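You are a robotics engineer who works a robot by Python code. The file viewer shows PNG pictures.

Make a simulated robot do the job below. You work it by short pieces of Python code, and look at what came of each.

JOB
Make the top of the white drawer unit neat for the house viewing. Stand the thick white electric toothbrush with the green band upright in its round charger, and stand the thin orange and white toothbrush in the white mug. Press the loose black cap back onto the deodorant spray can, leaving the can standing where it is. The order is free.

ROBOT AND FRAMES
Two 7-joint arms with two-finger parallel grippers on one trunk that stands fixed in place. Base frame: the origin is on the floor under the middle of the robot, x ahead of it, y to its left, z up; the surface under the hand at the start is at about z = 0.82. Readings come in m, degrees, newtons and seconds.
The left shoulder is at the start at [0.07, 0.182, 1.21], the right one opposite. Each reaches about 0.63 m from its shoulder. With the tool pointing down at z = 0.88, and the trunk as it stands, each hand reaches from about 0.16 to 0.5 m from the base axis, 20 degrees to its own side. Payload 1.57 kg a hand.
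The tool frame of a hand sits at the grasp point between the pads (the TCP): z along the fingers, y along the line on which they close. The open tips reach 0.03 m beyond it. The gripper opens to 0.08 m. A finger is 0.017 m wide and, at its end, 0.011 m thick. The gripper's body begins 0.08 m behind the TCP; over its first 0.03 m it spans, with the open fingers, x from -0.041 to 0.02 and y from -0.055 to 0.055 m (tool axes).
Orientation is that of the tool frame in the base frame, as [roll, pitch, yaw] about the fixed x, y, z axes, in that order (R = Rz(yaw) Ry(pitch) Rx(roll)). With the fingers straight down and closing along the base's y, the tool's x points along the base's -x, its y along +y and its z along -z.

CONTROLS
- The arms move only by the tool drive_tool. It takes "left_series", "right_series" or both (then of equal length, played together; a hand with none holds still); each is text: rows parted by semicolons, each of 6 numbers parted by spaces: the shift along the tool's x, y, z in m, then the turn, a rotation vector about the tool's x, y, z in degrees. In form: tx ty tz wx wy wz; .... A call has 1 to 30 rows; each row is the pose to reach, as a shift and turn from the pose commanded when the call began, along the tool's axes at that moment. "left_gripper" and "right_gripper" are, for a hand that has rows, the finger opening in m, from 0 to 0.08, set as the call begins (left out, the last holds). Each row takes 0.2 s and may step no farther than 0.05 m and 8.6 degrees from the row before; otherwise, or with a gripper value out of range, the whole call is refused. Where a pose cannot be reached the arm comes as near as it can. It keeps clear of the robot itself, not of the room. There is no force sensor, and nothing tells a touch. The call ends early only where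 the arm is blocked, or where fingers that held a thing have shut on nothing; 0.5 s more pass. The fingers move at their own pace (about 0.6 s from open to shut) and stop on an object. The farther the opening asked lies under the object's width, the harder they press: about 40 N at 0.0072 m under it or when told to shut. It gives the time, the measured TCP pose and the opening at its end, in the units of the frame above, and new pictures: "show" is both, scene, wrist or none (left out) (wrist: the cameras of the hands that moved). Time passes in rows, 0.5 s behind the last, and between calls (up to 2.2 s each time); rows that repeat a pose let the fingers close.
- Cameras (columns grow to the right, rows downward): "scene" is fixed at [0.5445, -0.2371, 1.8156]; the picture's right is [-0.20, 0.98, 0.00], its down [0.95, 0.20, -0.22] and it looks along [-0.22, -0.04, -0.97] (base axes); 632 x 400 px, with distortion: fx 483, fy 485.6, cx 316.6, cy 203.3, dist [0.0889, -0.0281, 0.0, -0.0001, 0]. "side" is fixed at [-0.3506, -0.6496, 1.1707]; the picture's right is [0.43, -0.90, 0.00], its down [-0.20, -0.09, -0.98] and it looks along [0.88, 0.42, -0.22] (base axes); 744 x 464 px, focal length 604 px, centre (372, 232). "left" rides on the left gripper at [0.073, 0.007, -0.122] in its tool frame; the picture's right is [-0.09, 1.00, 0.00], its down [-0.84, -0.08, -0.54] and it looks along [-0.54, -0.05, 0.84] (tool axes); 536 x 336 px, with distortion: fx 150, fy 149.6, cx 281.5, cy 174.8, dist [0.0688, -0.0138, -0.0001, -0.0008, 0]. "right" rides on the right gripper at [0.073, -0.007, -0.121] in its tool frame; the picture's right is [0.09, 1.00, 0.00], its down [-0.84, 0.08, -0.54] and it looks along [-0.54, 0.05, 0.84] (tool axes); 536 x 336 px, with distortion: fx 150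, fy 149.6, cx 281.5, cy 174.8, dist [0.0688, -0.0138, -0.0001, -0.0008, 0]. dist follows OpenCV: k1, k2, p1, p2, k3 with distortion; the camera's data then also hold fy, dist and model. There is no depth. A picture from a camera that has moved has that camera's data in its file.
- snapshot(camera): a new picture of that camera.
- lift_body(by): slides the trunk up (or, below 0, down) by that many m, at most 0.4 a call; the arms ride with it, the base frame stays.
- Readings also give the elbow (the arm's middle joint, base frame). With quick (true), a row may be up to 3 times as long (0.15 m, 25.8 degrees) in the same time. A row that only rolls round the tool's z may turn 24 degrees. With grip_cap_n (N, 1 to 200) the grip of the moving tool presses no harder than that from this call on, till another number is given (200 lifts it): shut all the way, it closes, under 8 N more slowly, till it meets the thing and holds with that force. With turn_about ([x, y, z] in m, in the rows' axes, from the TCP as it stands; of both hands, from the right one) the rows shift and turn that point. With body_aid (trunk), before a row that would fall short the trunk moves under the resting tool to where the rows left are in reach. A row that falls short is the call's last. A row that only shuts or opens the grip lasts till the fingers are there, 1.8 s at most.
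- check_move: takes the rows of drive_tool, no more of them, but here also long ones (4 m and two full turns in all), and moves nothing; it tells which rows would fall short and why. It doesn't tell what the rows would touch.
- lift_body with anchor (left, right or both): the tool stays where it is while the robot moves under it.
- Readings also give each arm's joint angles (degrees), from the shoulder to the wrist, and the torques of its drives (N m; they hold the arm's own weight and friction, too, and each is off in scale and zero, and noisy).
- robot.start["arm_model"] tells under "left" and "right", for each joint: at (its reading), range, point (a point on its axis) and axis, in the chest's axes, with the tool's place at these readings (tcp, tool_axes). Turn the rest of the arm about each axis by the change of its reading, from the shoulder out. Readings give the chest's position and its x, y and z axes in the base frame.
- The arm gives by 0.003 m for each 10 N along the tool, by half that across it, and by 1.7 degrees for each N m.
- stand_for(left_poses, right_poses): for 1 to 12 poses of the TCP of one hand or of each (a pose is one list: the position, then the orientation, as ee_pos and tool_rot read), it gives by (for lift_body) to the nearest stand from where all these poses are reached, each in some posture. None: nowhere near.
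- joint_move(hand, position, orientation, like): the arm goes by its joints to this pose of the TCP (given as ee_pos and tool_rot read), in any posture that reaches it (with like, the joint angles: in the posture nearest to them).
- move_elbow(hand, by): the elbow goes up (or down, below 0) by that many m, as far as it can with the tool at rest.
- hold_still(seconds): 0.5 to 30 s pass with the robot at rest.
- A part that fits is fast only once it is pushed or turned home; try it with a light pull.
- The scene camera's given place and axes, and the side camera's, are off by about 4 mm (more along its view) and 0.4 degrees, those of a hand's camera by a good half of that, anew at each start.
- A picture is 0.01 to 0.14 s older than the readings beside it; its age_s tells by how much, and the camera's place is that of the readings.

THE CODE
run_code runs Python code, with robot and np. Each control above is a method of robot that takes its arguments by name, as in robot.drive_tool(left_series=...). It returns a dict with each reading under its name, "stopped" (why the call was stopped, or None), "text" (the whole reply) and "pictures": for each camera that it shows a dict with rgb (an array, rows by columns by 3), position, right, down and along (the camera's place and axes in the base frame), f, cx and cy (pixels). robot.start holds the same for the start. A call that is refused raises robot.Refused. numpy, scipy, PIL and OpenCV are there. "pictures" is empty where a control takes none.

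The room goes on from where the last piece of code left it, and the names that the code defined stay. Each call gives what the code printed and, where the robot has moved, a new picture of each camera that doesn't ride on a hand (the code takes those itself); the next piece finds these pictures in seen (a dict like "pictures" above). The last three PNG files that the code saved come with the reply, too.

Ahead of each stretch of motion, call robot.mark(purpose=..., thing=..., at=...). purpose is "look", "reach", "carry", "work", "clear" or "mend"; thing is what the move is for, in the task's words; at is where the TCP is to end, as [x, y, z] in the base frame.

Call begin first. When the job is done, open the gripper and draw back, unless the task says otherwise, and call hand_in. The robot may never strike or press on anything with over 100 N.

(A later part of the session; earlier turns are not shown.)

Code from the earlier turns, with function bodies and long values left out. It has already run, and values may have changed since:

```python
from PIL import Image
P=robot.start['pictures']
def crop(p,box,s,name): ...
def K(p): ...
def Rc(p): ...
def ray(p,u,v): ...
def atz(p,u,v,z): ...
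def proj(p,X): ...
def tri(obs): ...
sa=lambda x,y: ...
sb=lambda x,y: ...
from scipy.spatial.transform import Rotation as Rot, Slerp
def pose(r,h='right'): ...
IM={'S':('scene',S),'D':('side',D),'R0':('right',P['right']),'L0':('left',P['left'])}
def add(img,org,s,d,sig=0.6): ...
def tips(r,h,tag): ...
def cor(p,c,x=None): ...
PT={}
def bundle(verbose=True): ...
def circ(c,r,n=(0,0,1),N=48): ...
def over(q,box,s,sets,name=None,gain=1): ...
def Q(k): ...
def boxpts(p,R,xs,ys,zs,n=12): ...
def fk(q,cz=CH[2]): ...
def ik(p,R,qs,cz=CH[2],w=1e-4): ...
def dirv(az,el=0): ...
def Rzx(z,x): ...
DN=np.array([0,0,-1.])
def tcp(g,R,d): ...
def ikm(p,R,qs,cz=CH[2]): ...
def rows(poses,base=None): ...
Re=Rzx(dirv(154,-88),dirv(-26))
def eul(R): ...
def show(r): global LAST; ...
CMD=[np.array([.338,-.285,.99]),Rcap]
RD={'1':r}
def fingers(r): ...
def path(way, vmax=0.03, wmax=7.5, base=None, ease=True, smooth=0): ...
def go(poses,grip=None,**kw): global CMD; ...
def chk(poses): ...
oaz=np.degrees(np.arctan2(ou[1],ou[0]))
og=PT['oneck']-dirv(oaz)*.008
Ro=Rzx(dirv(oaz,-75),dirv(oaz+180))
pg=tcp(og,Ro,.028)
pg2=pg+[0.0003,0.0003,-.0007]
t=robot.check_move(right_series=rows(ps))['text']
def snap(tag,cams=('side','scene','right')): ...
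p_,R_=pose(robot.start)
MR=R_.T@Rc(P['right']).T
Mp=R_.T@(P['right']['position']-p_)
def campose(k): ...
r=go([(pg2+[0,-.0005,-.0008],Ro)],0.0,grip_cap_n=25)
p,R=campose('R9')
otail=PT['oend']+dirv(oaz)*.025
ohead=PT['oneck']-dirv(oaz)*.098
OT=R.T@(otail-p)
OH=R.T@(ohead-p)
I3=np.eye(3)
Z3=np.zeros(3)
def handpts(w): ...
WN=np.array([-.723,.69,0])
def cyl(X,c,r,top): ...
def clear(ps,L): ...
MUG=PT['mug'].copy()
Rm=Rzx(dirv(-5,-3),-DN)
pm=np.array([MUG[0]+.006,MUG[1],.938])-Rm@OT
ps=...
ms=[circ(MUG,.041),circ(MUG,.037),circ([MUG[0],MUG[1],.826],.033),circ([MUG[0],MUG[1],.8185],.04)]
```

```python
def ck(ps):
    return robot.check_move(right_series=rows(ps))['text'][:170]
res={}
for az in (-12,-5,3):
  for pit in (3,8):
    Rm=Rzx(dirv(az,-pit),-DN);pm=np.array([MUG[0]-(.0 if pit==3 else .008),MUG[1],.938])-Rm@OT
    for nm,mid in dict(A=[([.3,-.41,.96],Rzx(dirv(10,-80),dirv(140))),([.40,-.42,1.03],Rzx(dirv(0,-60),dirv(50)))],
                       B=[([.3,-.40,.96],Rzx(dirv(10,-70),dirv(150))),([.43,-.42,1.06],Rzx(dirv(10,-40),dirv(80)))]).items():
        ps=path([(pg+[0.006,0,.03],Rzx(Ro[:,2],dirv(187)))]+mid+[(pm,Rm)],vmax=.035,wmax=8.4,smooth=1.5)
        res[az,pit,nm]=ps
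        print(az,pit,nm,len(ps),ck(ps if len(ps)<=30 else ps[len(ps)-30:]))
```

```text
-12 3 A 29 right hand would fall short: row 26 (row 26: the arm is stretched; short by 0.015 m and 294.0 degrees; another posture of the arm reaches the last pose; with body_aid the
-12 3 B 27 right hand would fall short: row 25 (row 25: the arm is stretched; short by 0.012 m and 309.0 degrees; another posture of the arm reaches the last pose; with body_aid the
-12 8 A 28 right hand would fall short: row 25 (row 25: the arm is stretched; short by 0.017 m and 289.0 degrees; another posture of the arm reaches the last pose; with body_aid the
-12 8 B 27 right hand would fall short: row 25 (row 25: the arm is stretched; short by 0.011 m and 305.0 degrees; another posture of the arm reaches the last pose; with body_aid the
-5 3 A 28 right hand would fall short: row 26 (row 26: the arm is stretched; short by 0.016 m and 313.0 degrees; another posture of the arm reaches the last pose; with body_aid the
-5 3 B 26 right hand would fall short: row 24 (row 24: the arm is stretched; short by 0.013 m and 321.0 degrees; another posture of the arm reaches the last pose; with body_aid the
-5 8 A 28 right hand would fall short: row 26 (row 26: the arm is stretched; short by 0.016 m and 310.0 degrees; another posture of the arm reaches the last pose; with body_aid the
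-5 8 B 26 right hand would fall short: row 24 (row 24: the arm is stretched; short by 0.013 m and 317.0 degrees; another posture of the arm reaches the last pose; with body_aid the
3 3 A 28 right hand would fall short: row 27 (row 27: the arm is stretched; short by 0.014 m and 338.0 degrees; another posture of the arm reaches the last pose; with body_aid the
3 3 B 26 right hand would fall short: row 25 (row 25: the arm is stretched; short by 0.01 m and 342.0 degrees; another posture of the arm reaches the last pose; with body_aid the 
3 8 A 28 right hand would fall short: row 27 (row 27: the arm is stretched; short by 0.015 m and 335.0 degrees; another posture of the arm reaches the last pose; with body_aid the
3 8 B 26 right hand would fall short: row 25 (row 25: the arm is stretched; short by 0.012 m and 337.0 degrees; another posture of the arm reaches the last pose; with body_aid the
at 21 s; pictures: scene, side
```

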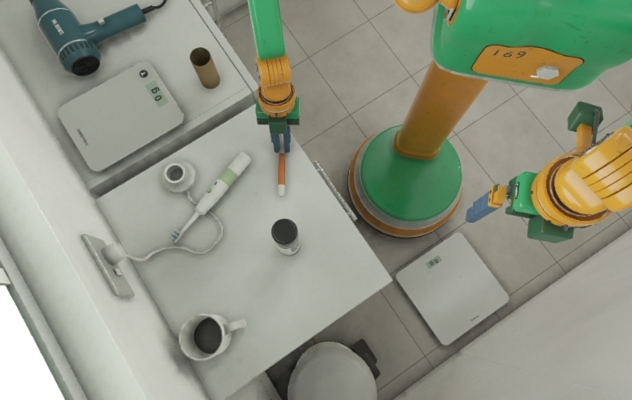

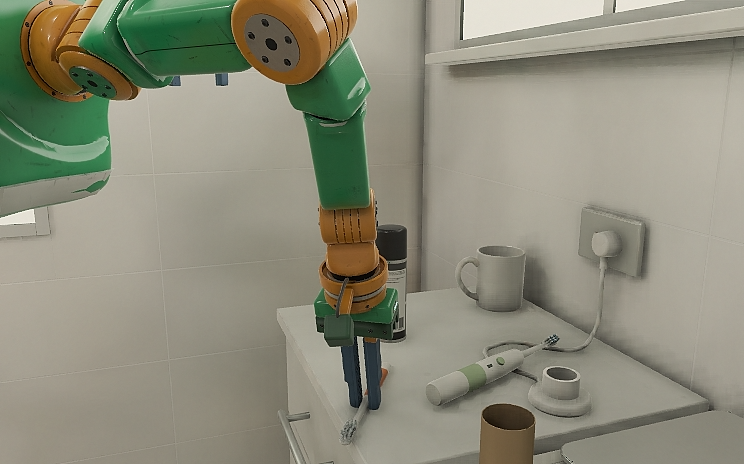

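```python
def rows(poses,base=None):
    p0,R0=base or CMD;prev=np.zeros(3);out=[]
    for p,R in poses:
        w=np.degrees(Rot.from_matrix(R0.T@R).as_rotvec());n=np.linalg.norm(w)
        if n>1:
            w2=w*(n-360)/n
            if np.linalg.norm(w2-prev)<np.linalg.norm(w-prev): w=w2
        prev=w;out.append(' '.join('%.5f'%v for v in np.concatenate([R0.T@(np.array(p)-p0),w])))
    return '; '.join(out)
for k,ps in res.items():
    if k[0]==-5: print(k,ck(ps));clear(ps,handpts(.01));clear(ps,np.linspace(OT,OH,30))
up=np.array([0,0,.11])
for k in [(-5,3,'A'),(-5,3,'B')]:
  ps=res[k];Rm=ps[-1][1];pm=ps[-1][0]
  for az in (-25,-35,-50):
    Ru=Rzx(dirv(az,-2),-DN)
    rest=[(pm+[-.05,0,.02],Rm),(up+[.43,-.45,.95],Rzx(dirv(-15,-45),dirv(-15))),(up+tcp([.307,-.47,.89],Re,.018),Re),(up+tcp([.307,-.47,.835],Re,.018),Re),(up+tcp([.307,-.47,.89],Re,.018),Re),(up+[.31,-.5,.96],Rzx(dirv(-30,-50),-DN)),(up+tcp([.32,-.571,.95],Ru,.018),Ru),(up+tcp([.32,-.571,.9],Ru,.018),Ru)]
    print(k,az,ck(ps[1::3]+[ps[-1]]+rest),len(ps[1::3])+1)
```

```text
(-5, 3, 'A') every row is in reach
can mug chg tube plug wall table [0.055 0.108 0.142 0.124 0.101 0.056 0.013] [27 24  6  0 27 27  0]
can mug chg tube plug wall table [0.034 0.018 0.105 0.157 0.091 0.052 0.016] [14 25 11  0 21 27  0]
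(-5, 3, 'B') every row is in reach
can mug chg tube plug wall table [0.055 0.114 0.15  0.124 0.1   0.056 0.013] [25 22  5  0 24 25  0]
can mug chg tube plug wall table [0.045 0.024 0.145 0.157 0.047 0.052 0.016] [11 25  5  0 14 25  0]
(-5, 8, 'A') every row is in reach
can mug chg tube plug wall table [0.067 0.109 0.142 0.124 0.104 0.054 0.012] [17 24  6  0 27 27  0]
can mug chg tube plug wall table [0.034 0.019 0.105 0.157 0.091 0.057 0.016] [14 25 11  0 21 27  0]
(-5, 8, 'B') every row is in reach
can mug chg tube plug wall table [0.059 0.115 0.15  0.124 0.104 0.054 0.013] [ 9 22  5  0 24 25  0]
can mug chg tube plug wall table [0.045 0.024 0.145 0.157 0.047 0.057 0.016] [11 25  5  0 14 25  0]
(-5, 3, 'A') -25 every row is in reach 10
(-5, 3, 'A') -35 every row is in reach 10
(-5, 3, 'A') -50 every row is in reach 10
(-5, 3, 'B') -25 every row is in reach 10
(-5, 3, 'B') -35 every row is in reach 10
(-5, 3, 'B') -50 every row is in reach 10
at 21 s; pictures: scene, side
```

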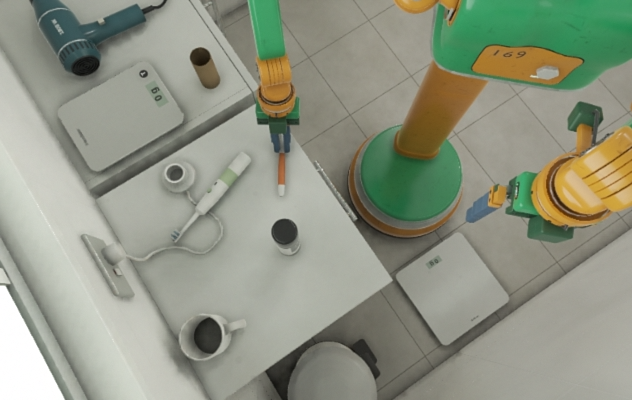

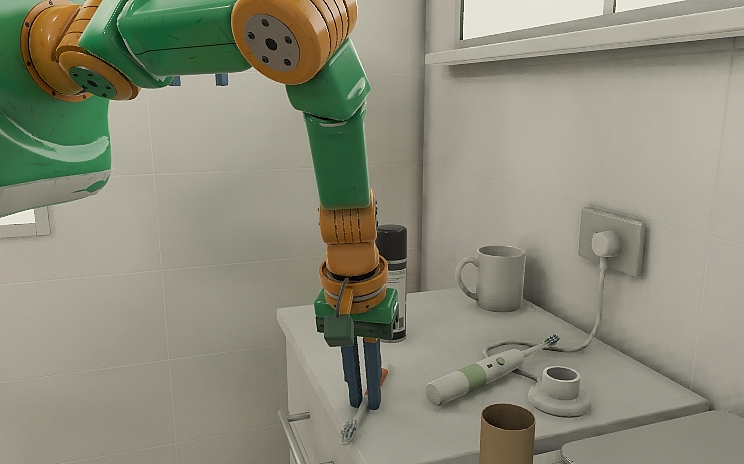

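```python
ps=res[(-5,3,'A')];Rm=ps[-1][1];pm=ps[-1][0]
robot.mark(purpose='carry',thing='thin orange and white toothbrush',at=[float(pm[0]),float(pm[1]),.932])
r=go(ps[:3]);RD['10']=r;snap('10');p,R=campose('R10')
over(Q('R10'),(190,30,370,240),4,[p+np.linspace(OT,OH,30)@R.T],'a.png');over(Q('D10'),(310,300,440,450),6,[p+np.linspace(OT,OH,30)@R.T],'b.png');
```

```text
{'stopped': None, 'time': 22.0, 'right_ee_pos': [0.235, -0.3804, 0.8969], 'right_tool_rot': [176.6, 13.6, 175.6], 'right_grip_width': 0.0115, 'right_joint angles': [53.8, 108.3, -95.5, 117.6, -101.4, 35.5, -162.4], 'right_joint torques': [1.57, 2.85, 2.41, 0.32, -0.11, -0.14, -0.01], 'right_elbow': [0.0297, -0.396, 1.2347], "right joints allow a turn about the tool's z of": [340.0, -10.0], 'chest position': [0.0033, -0.0023, 1.2089]}
err mm [-1.7  0.4 -1.1] deg [ 0.1  -0.1  -0.01]
at 22 s; pictures: scene, side, a.png, b.png
```

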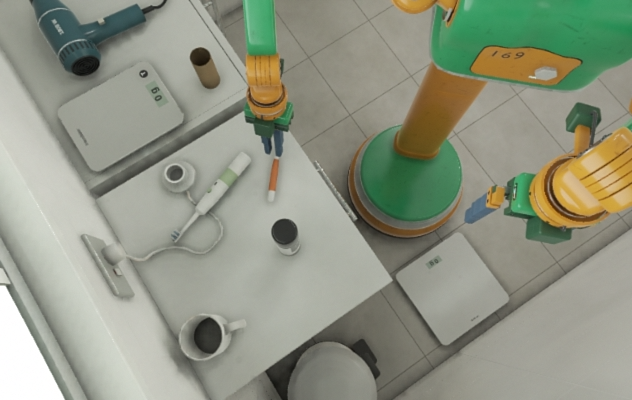

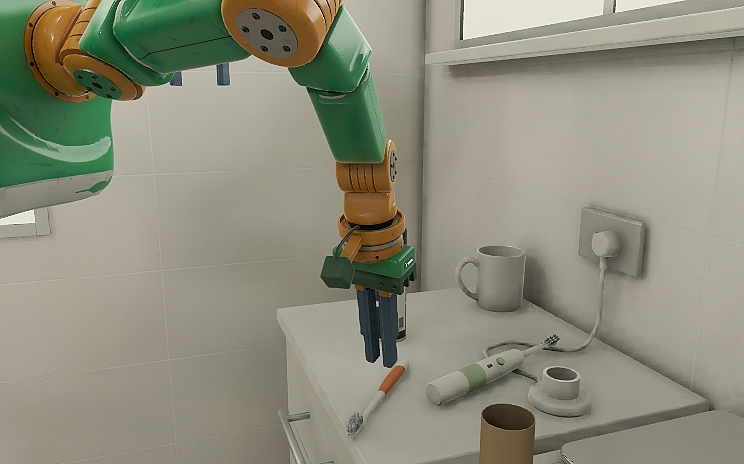

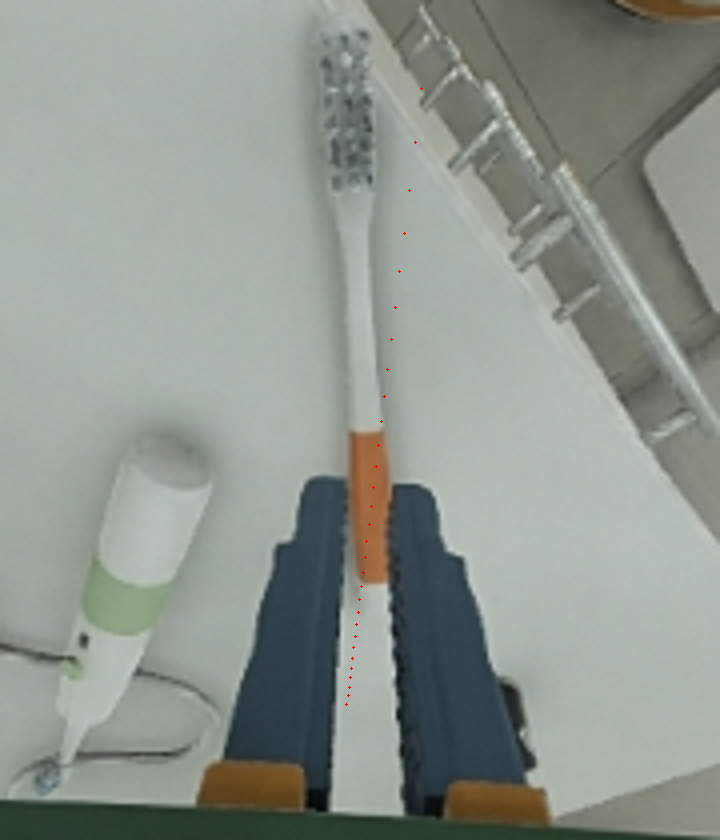

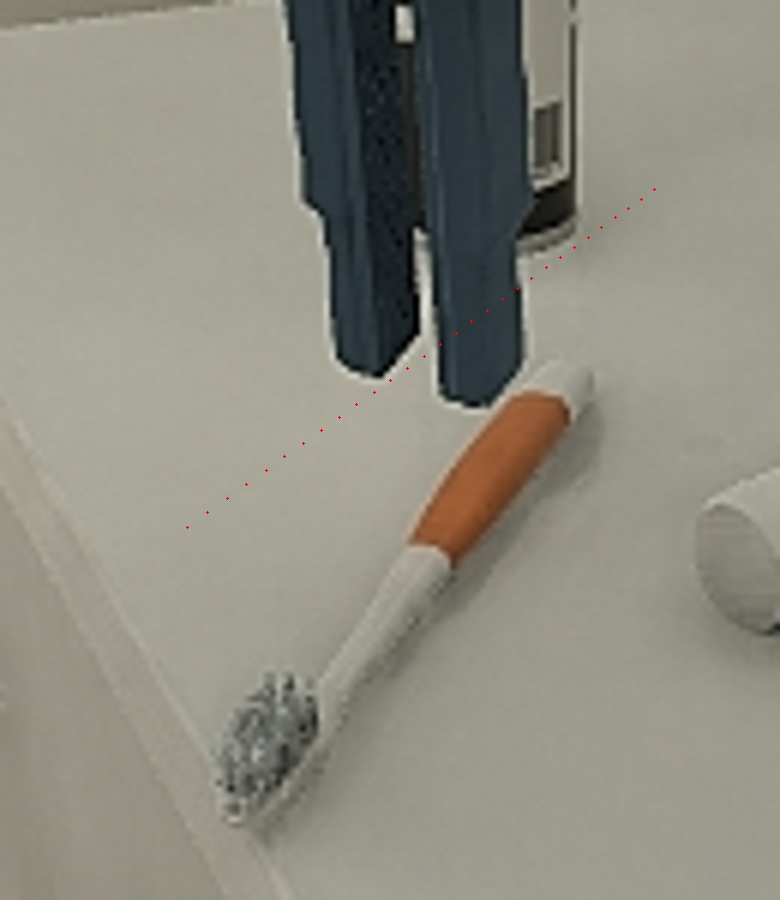

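```python
print(RD['9']['text']);print(RD['10']['text'])
rr=snap('11');print(rr['text'])
Image.fromarray(np.hstack([over(Q('R'+k),(245,120,320,235),7,[]) for k in ('9','10','11')])).save('a.png')
over(Q('S11'),(235,90,315,215),8,[],'b.png');
```

```text
time: 20.8
left_ee_pos: [0.3789, -0.012, 1.2109]
left_tool_rot: [-180.0, -0.1, 180.0]
left_grip_width: 0.0801
left_joint angles: [127.2, -17.6, -103.9, 20.6, -53.0, 114.2, -138.0]
left_joint torques: [5.67, 1.87, 1.22, -1.74, -0.11, 0.06, 0.09]
left_elbow: [0.2349, 0.0983, 1.3257]
right_ee_pos: [0.2117, -0.3723, 0.8517]
right_tool_rot: [179.9, 15.0, -169.0]
right_grip_width: 0.0103
right_joint angles: [51.0, 103.1, -107.7, 114.0, -116.2, 21.4, -166.0]
right_joint torques: [0.82, 2.77, 1.65, -0.36, -0.13, -0.05, -0.05]
right_elbow: [0.0426, -0.4018, 1.2208]
right joints allow a turn about the tool's z of: [360.0, -10.0]
trunk travel left (down, up): [-0.847, 0.093]
chest position: [0.0012, -0.0007, 1.2087]
chest axes: [[1.0, -0.0001, -0.0004], [0.0001, 1.0, 0.0006], [0.0004, -0.0006, 1.0]]
time: 22.0
left_ee_pos: [0.3805, -0.0128, 1.2105]
left_tool_rot: [179.9, -0.2, 180.0]
left_grip_width: 0.0801
left_joint angles: [127.4, -17.4, -103.8, 20.8, -52.9, 114.3, -138.0]
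left_joint torques: [6.06, 2.78, 1.25, -1.26, -0.1, 0.03, 0.06]
left_elbow: [0.2343, 0.0946, 1.3286]
right_ee_pos: [0.235, -0.3804, 0.8969]
right_tool_rot: [176.6, 13.6, 175.6]
right_grip_width: 0.0115
right_joint angles: [53.8, 108.3, -95.5, 117.6, -101.4, 35.5, -162.4]
right_joint torques: [1.57, 2.85, 2.41, 0.32, -0.11, -0.14, -0.01]
right_elbow: [0.0297, -0.396, 1.2347]
right joints allow a turn about the tool's z of: [340.0, -10.0]
trunk travel left (down, up): [-0.847, 0.093]
chest position: [0.0033, -0.0023, 1.2089]
chest axes: [[1.0, 0.0, -0.0017], [0.0, 1.0, 0.0025], [0.0017, -0.0025, 1.0]]
taken
at 22 s; pictures: a.png, b.png
```

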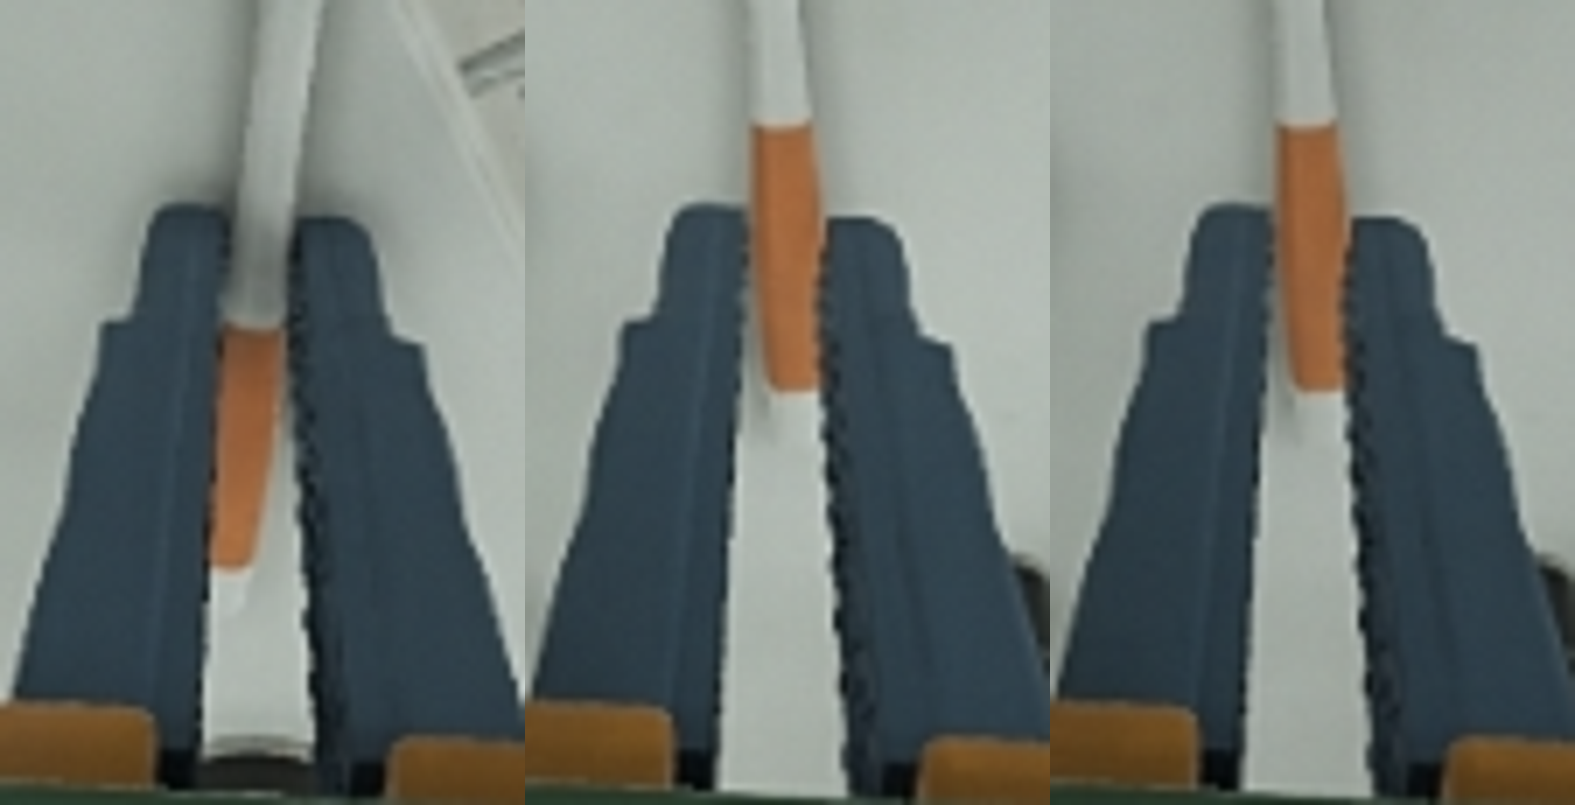

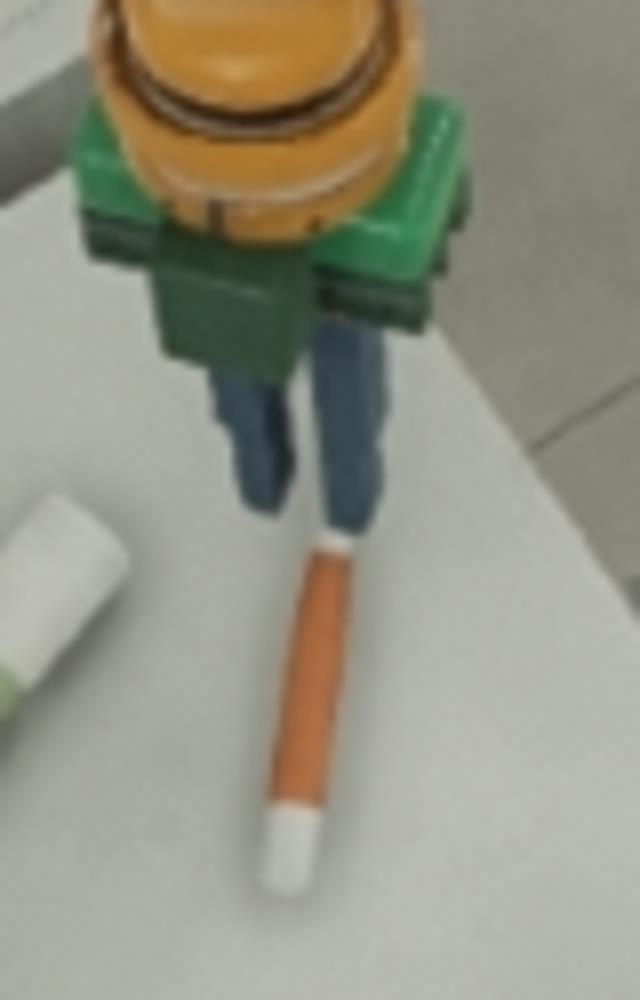

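```python
def pix(k,org,s,x,y): return (Q(k),org[0]+(x+.5)/s-.5,org[1]+(y+.5)/s-.5)
n2,e=tri([pix('R10',(190,30),4,366,432),pix('D10',(310,300),6,432,547),pix('S11',(235,90),8,333,549)]);print(n2,e)
e2,e=tri([pix('R10',(190,30),4,375,582),pix('D10',(310,300),6,545,394),pix('S11',(235,90),8,297,802)]);print(e2,e)
h2=atz(*pix('R10',(190,30),4,353,235),.826)
oaz=np.degrees(np.arctan2(*(e2-h2)[[1,0]]));print(oaz,np.degrees(np.arctan2(*(e2-n2)[[1,0]])))
og=n2-dirv(oaz)*.007;og[2]=.8245
Ro=Rzx(dirv(oaz,-76),dirv(oaz+180));pg=tcp(og,Ro,.028);pg[2]=.8512;print(pg)
ps=path([(pg+[0,0,.016],Ro)],vmax=.02,ease=False)+[(pg+[0,0,.005],Ro),(pg,Ro)]
t=ck(ps);print(t)
if 'every row' in t:
    robot.mark(purpose='mend',thing='thin orange and white toothbrush',at=[float(v) for v in pg])
    r=go(ps,0.032,grip_cap_n=200);RD['12']=r;snap('12');print(campose('R12')[0])
    over(Q('R12'),(190,70,370,240),5,[np.array([n2,e2,og])],'a.png');over(Q('D12'),(310,330,420,450),7,[],'b.png');
```

```text
[ 0.242  -0.3782  0.8278] [np.float64(0.0006), np.float64(0.0008), np.float64(0.0009)]
[ 0.3115 -0.3727  0.829 ] [np.float64(0.0003), np.float64(0.0008), np.float64(0.001)]
4.662888325071089 4.524768472834193
[ 0.2283 -0.3793  0.8512]
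every row is in reach
{'stopped': None, 'time': 23.3, 'right_ee_pos': [0.2272, -0.3798, 0.8512], 'right_tool_rot': [-180.0, 14.0, -175.3], 'right_grip_width': 0.0322, 'right_joint angles': [49.9, 100.4, -103.2, 112.0, -115.6, 25.5, -158.7], 'right_joint torques': [2.23, 3.07, 2.42, 0.47, 0.01, -0.12, -0.08], 'right_elbow': [0.0537, -0.4004, 1.2134], "right joints allow a turn about the tool's z of": [340.0, -10.0], 'chest position': [0.0012, -0.0021, 1.2098]}
err mm [-1.1 -0.5  0. ] deg [-0.   -0.    0.04]
[ 0.2275 -0.379   0.8506]
at 23 s; pictures: scene, side, a.png, b.png
```

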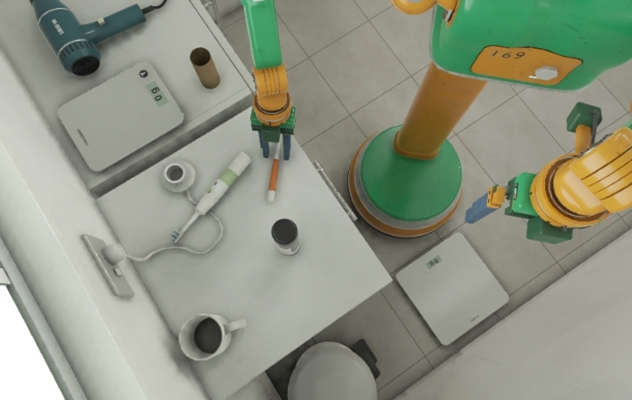

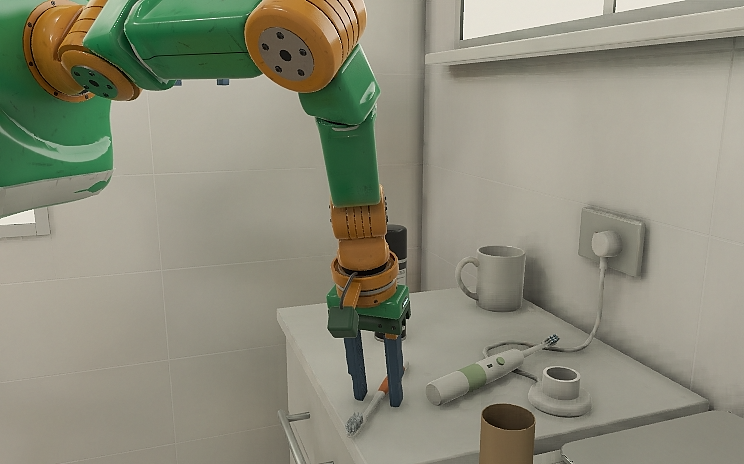

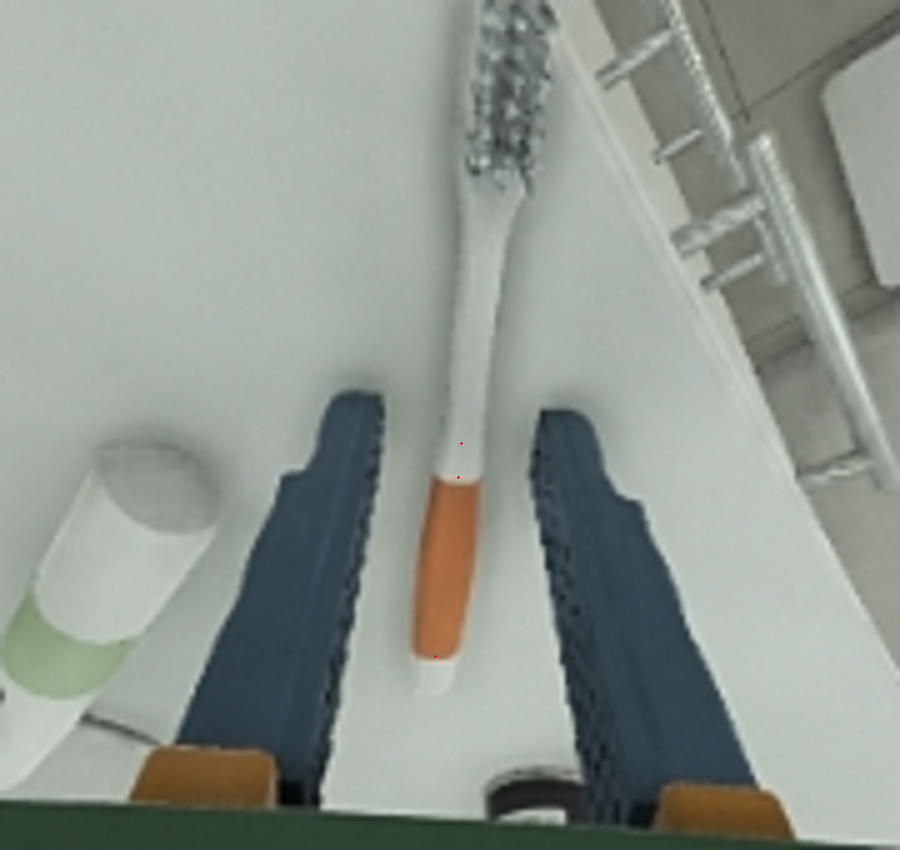

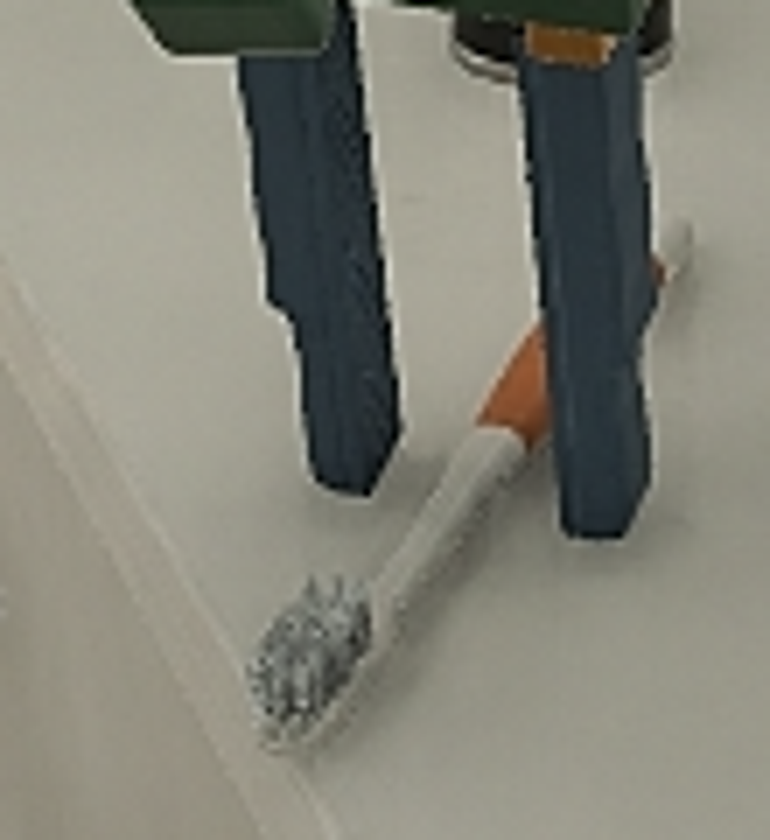

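```python
r=go([tuple(CMD)],0.0);RD['13']=r;snap('13',('right',))
p,R=campose('R13')
otail=e2+dirv(oaz)*.025;otail[2]=.8245;ohead=n2-dirv(oaz)*.096;ohead[2]=.826
OT=R.T@(otail-p);OH=R.T@(ohead-p);OT[1]=OH[1]=0;print(OT,OH)
if r['right_grip_width']>0.005:
    robot.mark(purpose='carry',thing='thin orange and white toothbrush',at=[float(pm[0]),float(pm[1]),.932])
    r=go([(pg+[0,0,.005],Ro),(pg+[0,0,.014],Ro)]);RD['14']=r;snap('14');p,R=campose('R14')
    Image.fromarray(np.hstack([over(Q('R'+k),(240,40,325,235),5,[]) for k in ('13','14')])).save('a.png');over(Q('D14'),(310,300,440,450),6,[p+np.linspace(OT,OH,30)@R.T],'b.png');
```

```text
{'stopped': None, 'time': 24.0, 'right_ee_pos': [0.2269, -0.3796, 0.8512], 'right_tool_rot': [-180.0, 13.9, -175.3], 'right_grip_width': 0.01, 'right_joint angles': [49.9, 100.4, -103.1, 112.0, -115.6, 25.8, -158.6], 'right_joint torques': [1.19, 0.98, 1.62, 0.37, 0.0, -0.62, -0.05], 'right_elbow': [0.0537, -0.4004, 1.2134], "right joints allow a turn about the tool's z of": [340.0, -10.0], 'chest position': [0.0008, -0.0024, 1.2098]}
err mm [-1.4 -0.3  0. ] deg [-0.01  0.1   0.04]
[-0.1005  0.      0.053 ] [0.0843 0.     0.0057]
{'stopped': None, 'time': 24.8, 'right_ee_pos': [0.2275, -0.3789, 0.8657], 'right_tool_rot': [179.9, 14.0, -175.3], 'right_grip_width': 0.0099, 'right_joint angles': [50.2, 103.6, -100.3, 114.8, -112.1, 28.3, -162.0], 'right_joint torques': [1.28, 3.17, 2.34, 0.13, -0.02, -0.2, -0.08], 'right_elbow': [0.0446, -0.3968, 1.2256], "right joints allow a turn about the tool's z of": [360.0, -10.0], 'chest position': [0.0015, -0.0024, 1.2098]}
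err mm [-0.8  0.4  0.5] deg [0.1  0.01 0.06]
at 25 s; pictures: scene, side, a.png, b.png
```

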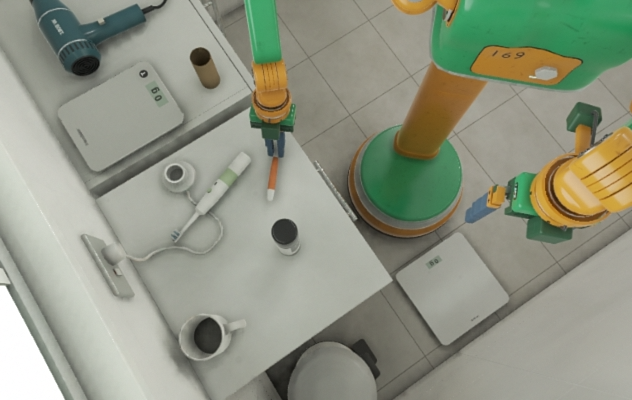

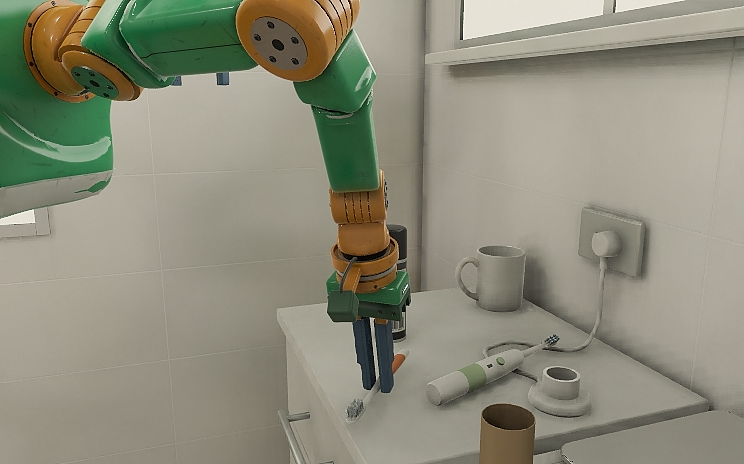

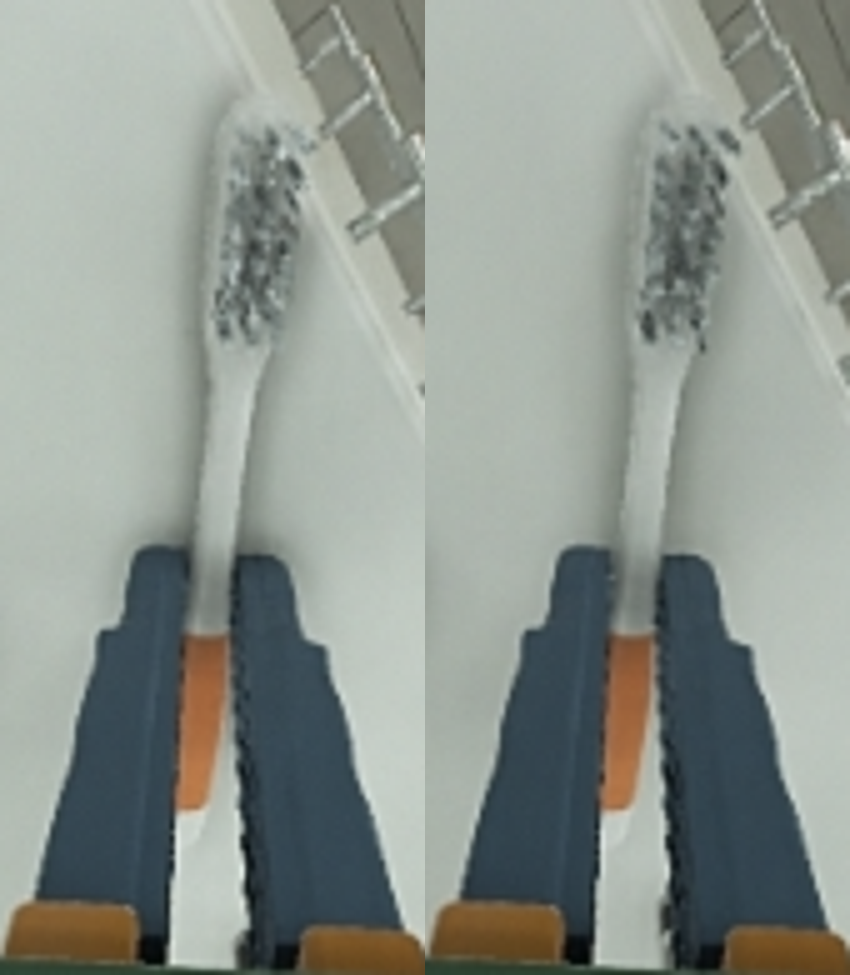

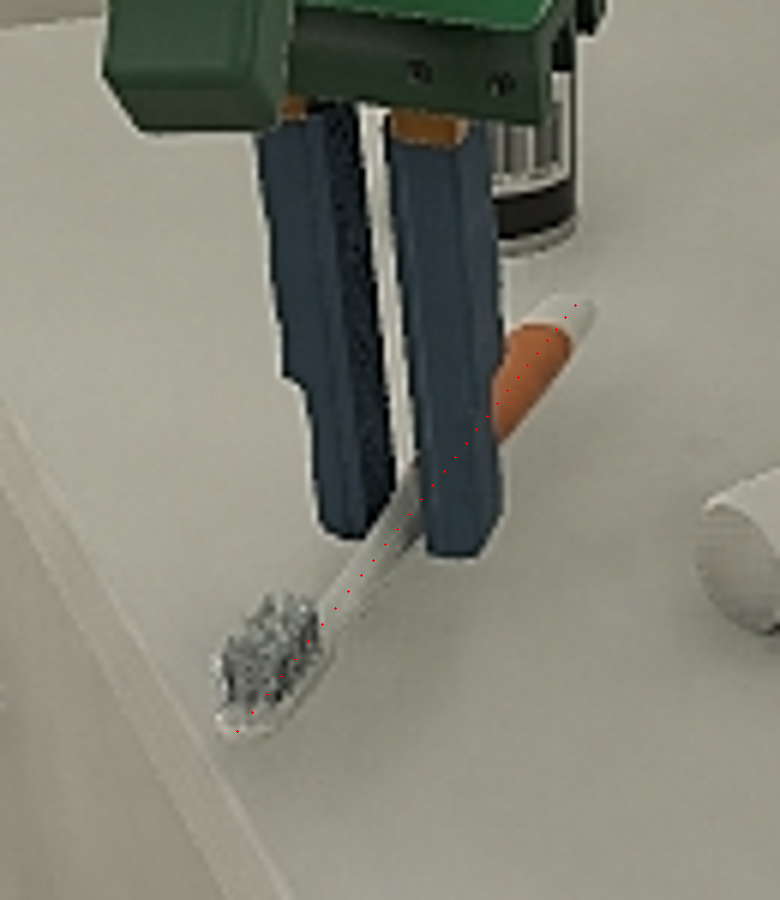

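```python
Rm=Rzx(dirv(-4,-2),-DN);pm=np.array([MUG[0]-.003,MUG[1],.940])-Rm@OT
ps=path([(pg+[0.004,0,.035],Rzx(Ro[:,2],dirv(181))),([.3,-.41,.96],Rzx(dirv(10,-80),dirv(140))),([.40,-.425,1.035],Rzx(dirv(0,-60),dirv(50))),(pm,Rm)],vmax=.033,wmax=8.2,smooth=1.5)
print(len(ps),pm,np.degrees(Rot.from_matrix(CMD[1].T@Rm).magnitude()));clear(ps,handpts(.01));clear(ps,np.linspace(OT,OH,30))
W=np.array([[float(v) for v in x.split()] for x in rows(ps).split(';')]);print(np.linalg.norm(W[:,3:],axis=1).round(0),np.linalg.norm(np.diff(W[:,3:],axis=0),axis=1).round(1))
t=ck(ps);print(t)
def gosplit(ps,grip=None,**kw):
    try: return go(ps,grip,**kw)
    except robot.Refused as e:
        print('refused',e);h=len(ps)//2;r=go(ps[:h],grip,**kw)
        return r if r['stopped'] else go(ps[h:])
if 'every row' in t:
    r=gosplit(ps);RD['15']=r;snap('15');p,R=campose('R15');L=p+np.linspace(OT,OH,30)@R.T
    over(Q('R15'),(0,0,536,336),2,[L],'a.png');over(Q('D15'),(400,60,600,330),4,[L],'b.png');over(Q('S15'),(120,270,260,380),7,[L],'c.png');
```

```text
28 [ 0.5644 -0.4203  1.0423] 174.55140626516746
can mug chg tube plug wall table [0.057 0.11  0.141 0.136 0.099 0.057 0.028] [27 24  5  0 27 27  0]
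can mug chg tube plug wall table [0.036 0.021 0.108 0.163 0.089 0.054 0.032] [13 25 10  0 21 27  0]
[  2.   8.  16.  24.  32.  40.  48.  56.  64.  72.  80.  88.  96. 104.
 112. 120. 127. 134. 139. 145. 150. 156. 161. 167. 173. 179. 183. 185.] [ 6.1  7.8  8.1  8.1  8.   8.   8.   8.1  8.1  8.1  8.1  8.1  8.1  8.1
  8.1  7.7  7.9  8.7  9.5  9.6  9.8  9.9 10.1 10.2 10.4  8.5  4.3]
every row is in reach
{'stopped': None, 'time': 30.9, 'right_ee_pos': [0.5641, -0.4197, 1.0431], 'right_tool_rot': [175.9, -87.9, 0.2], 'right_grip_width': 0.0101, 'right_joint angles': [29.0, 48.1, -18.2, 56.7, -16.4, 10.5, -113.8], 'right_joint torques': [5.59, 4.72, 2.92, 2.29, 0.17, 0.36, -0.01], 'right_elbow': [0.1616, -0.3413, 1.0855], "right joints allow a turn about the tool's z of": [350.0, -90.0], 'chest position': [0.0039, -0.0033, 1.2101]}
err mm [-0.3  0.6  0.8] deg [-0.14  0.1   0.1 ]
at 31 s; pictures: scene, side, a.png, b.png, c.png
```

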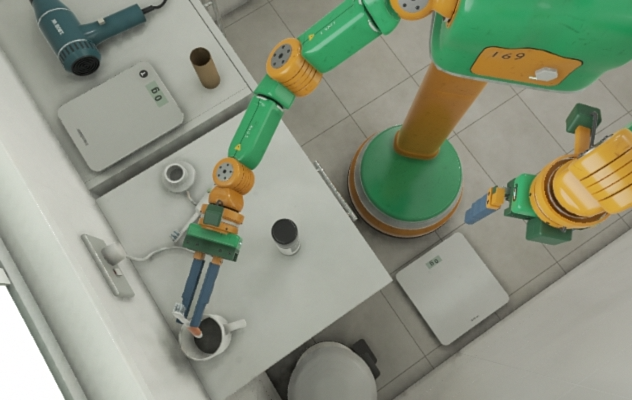

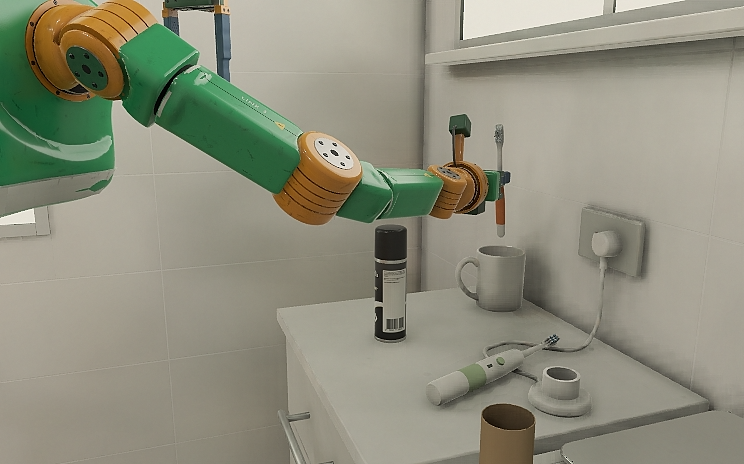

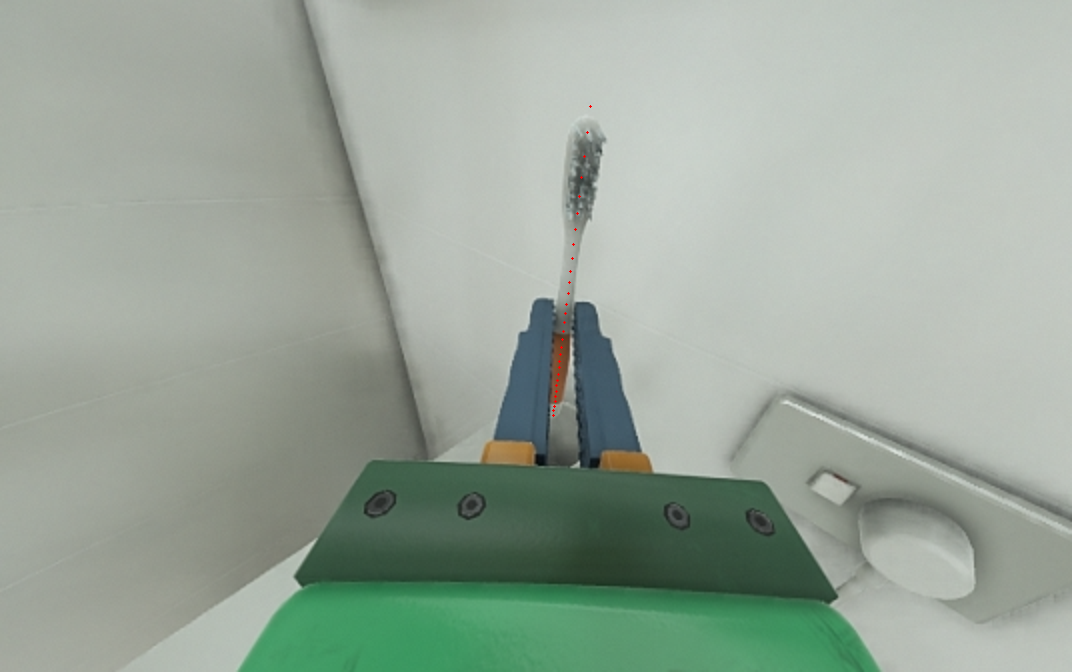

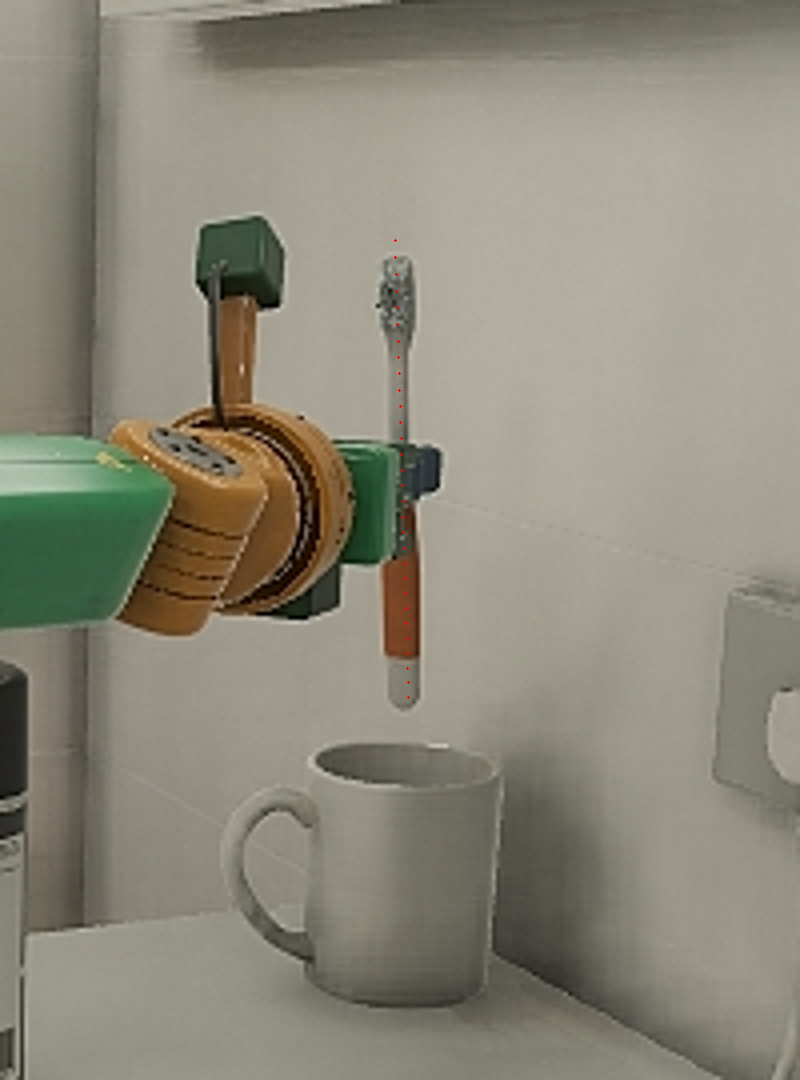

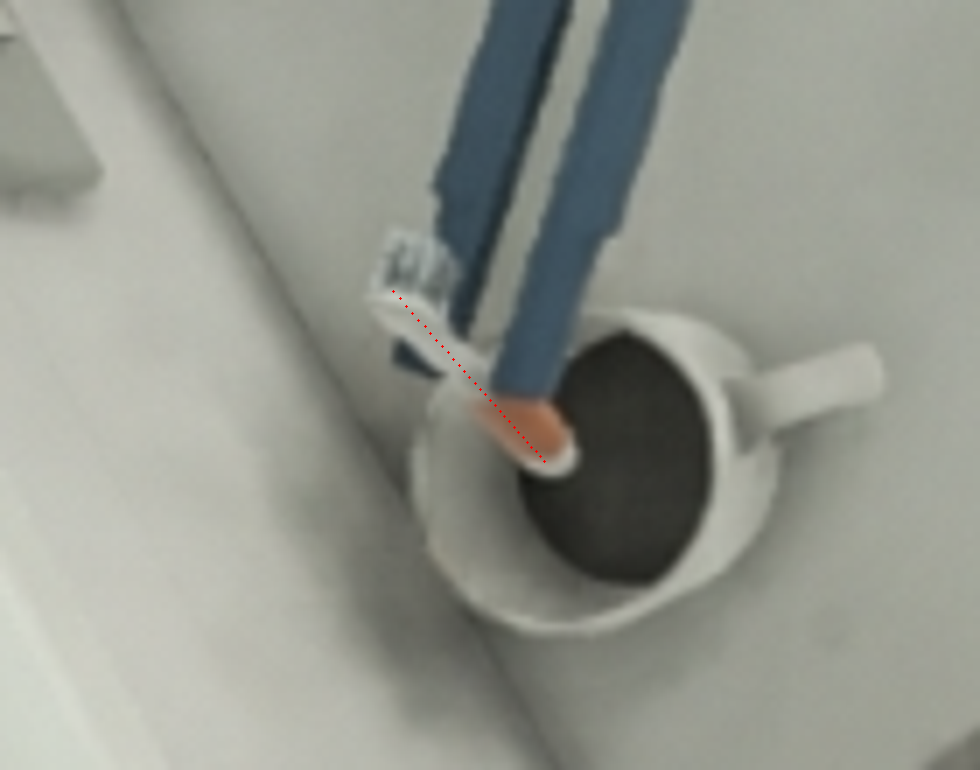

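```python
r=robot.lift_body(by=-0.10);show(r);print(r['left_ee_pos'])
CMD=[CMD[0]+[0,0,-.10],CMD[1]];RD['16']=r;snap('16');p,R=campose('R16');print(p,p+R@OT);L=p+np.linspace(OT,OH,30)@R.T
over(Q('R16'),(190,100,380,250),6,[L,circ(MUG,.0365)],'a.png');over(Q('D16'),(420,160,560,330),6,[L],'b.png');over(Q('S16'),(150,270,260,380),9,[L],'c.png');
```

```text
{'stopped': None, 'time': 32.7, 'right_ee_pos': [0.5631, -0.4212, 0.9428], 'right_tool_rot': [178.0, -87.9, -2.0], 'right_grip_width': 0.0101, 'right_joint angles': [29.2, 48.0, -18.2, 56.3, -17.0, 10.7, -113.3], 'right_joint torques': [5.78, 3.83, 2.78, 1.96, 0.04, 0.5, -0.08], 'right_elbow': [0.1621, -0.3391, 0.9876], 'chest position': [0.0021, -0.0016, 1.1093]}
[0.3809, -0.0125, 1.1124]
[ 0.5637 -0.4219  0.9447] [ 0.613  -0.4257  0.8424]
at 33 s; pictures: scene, side, a.png, b.png, c.png
```

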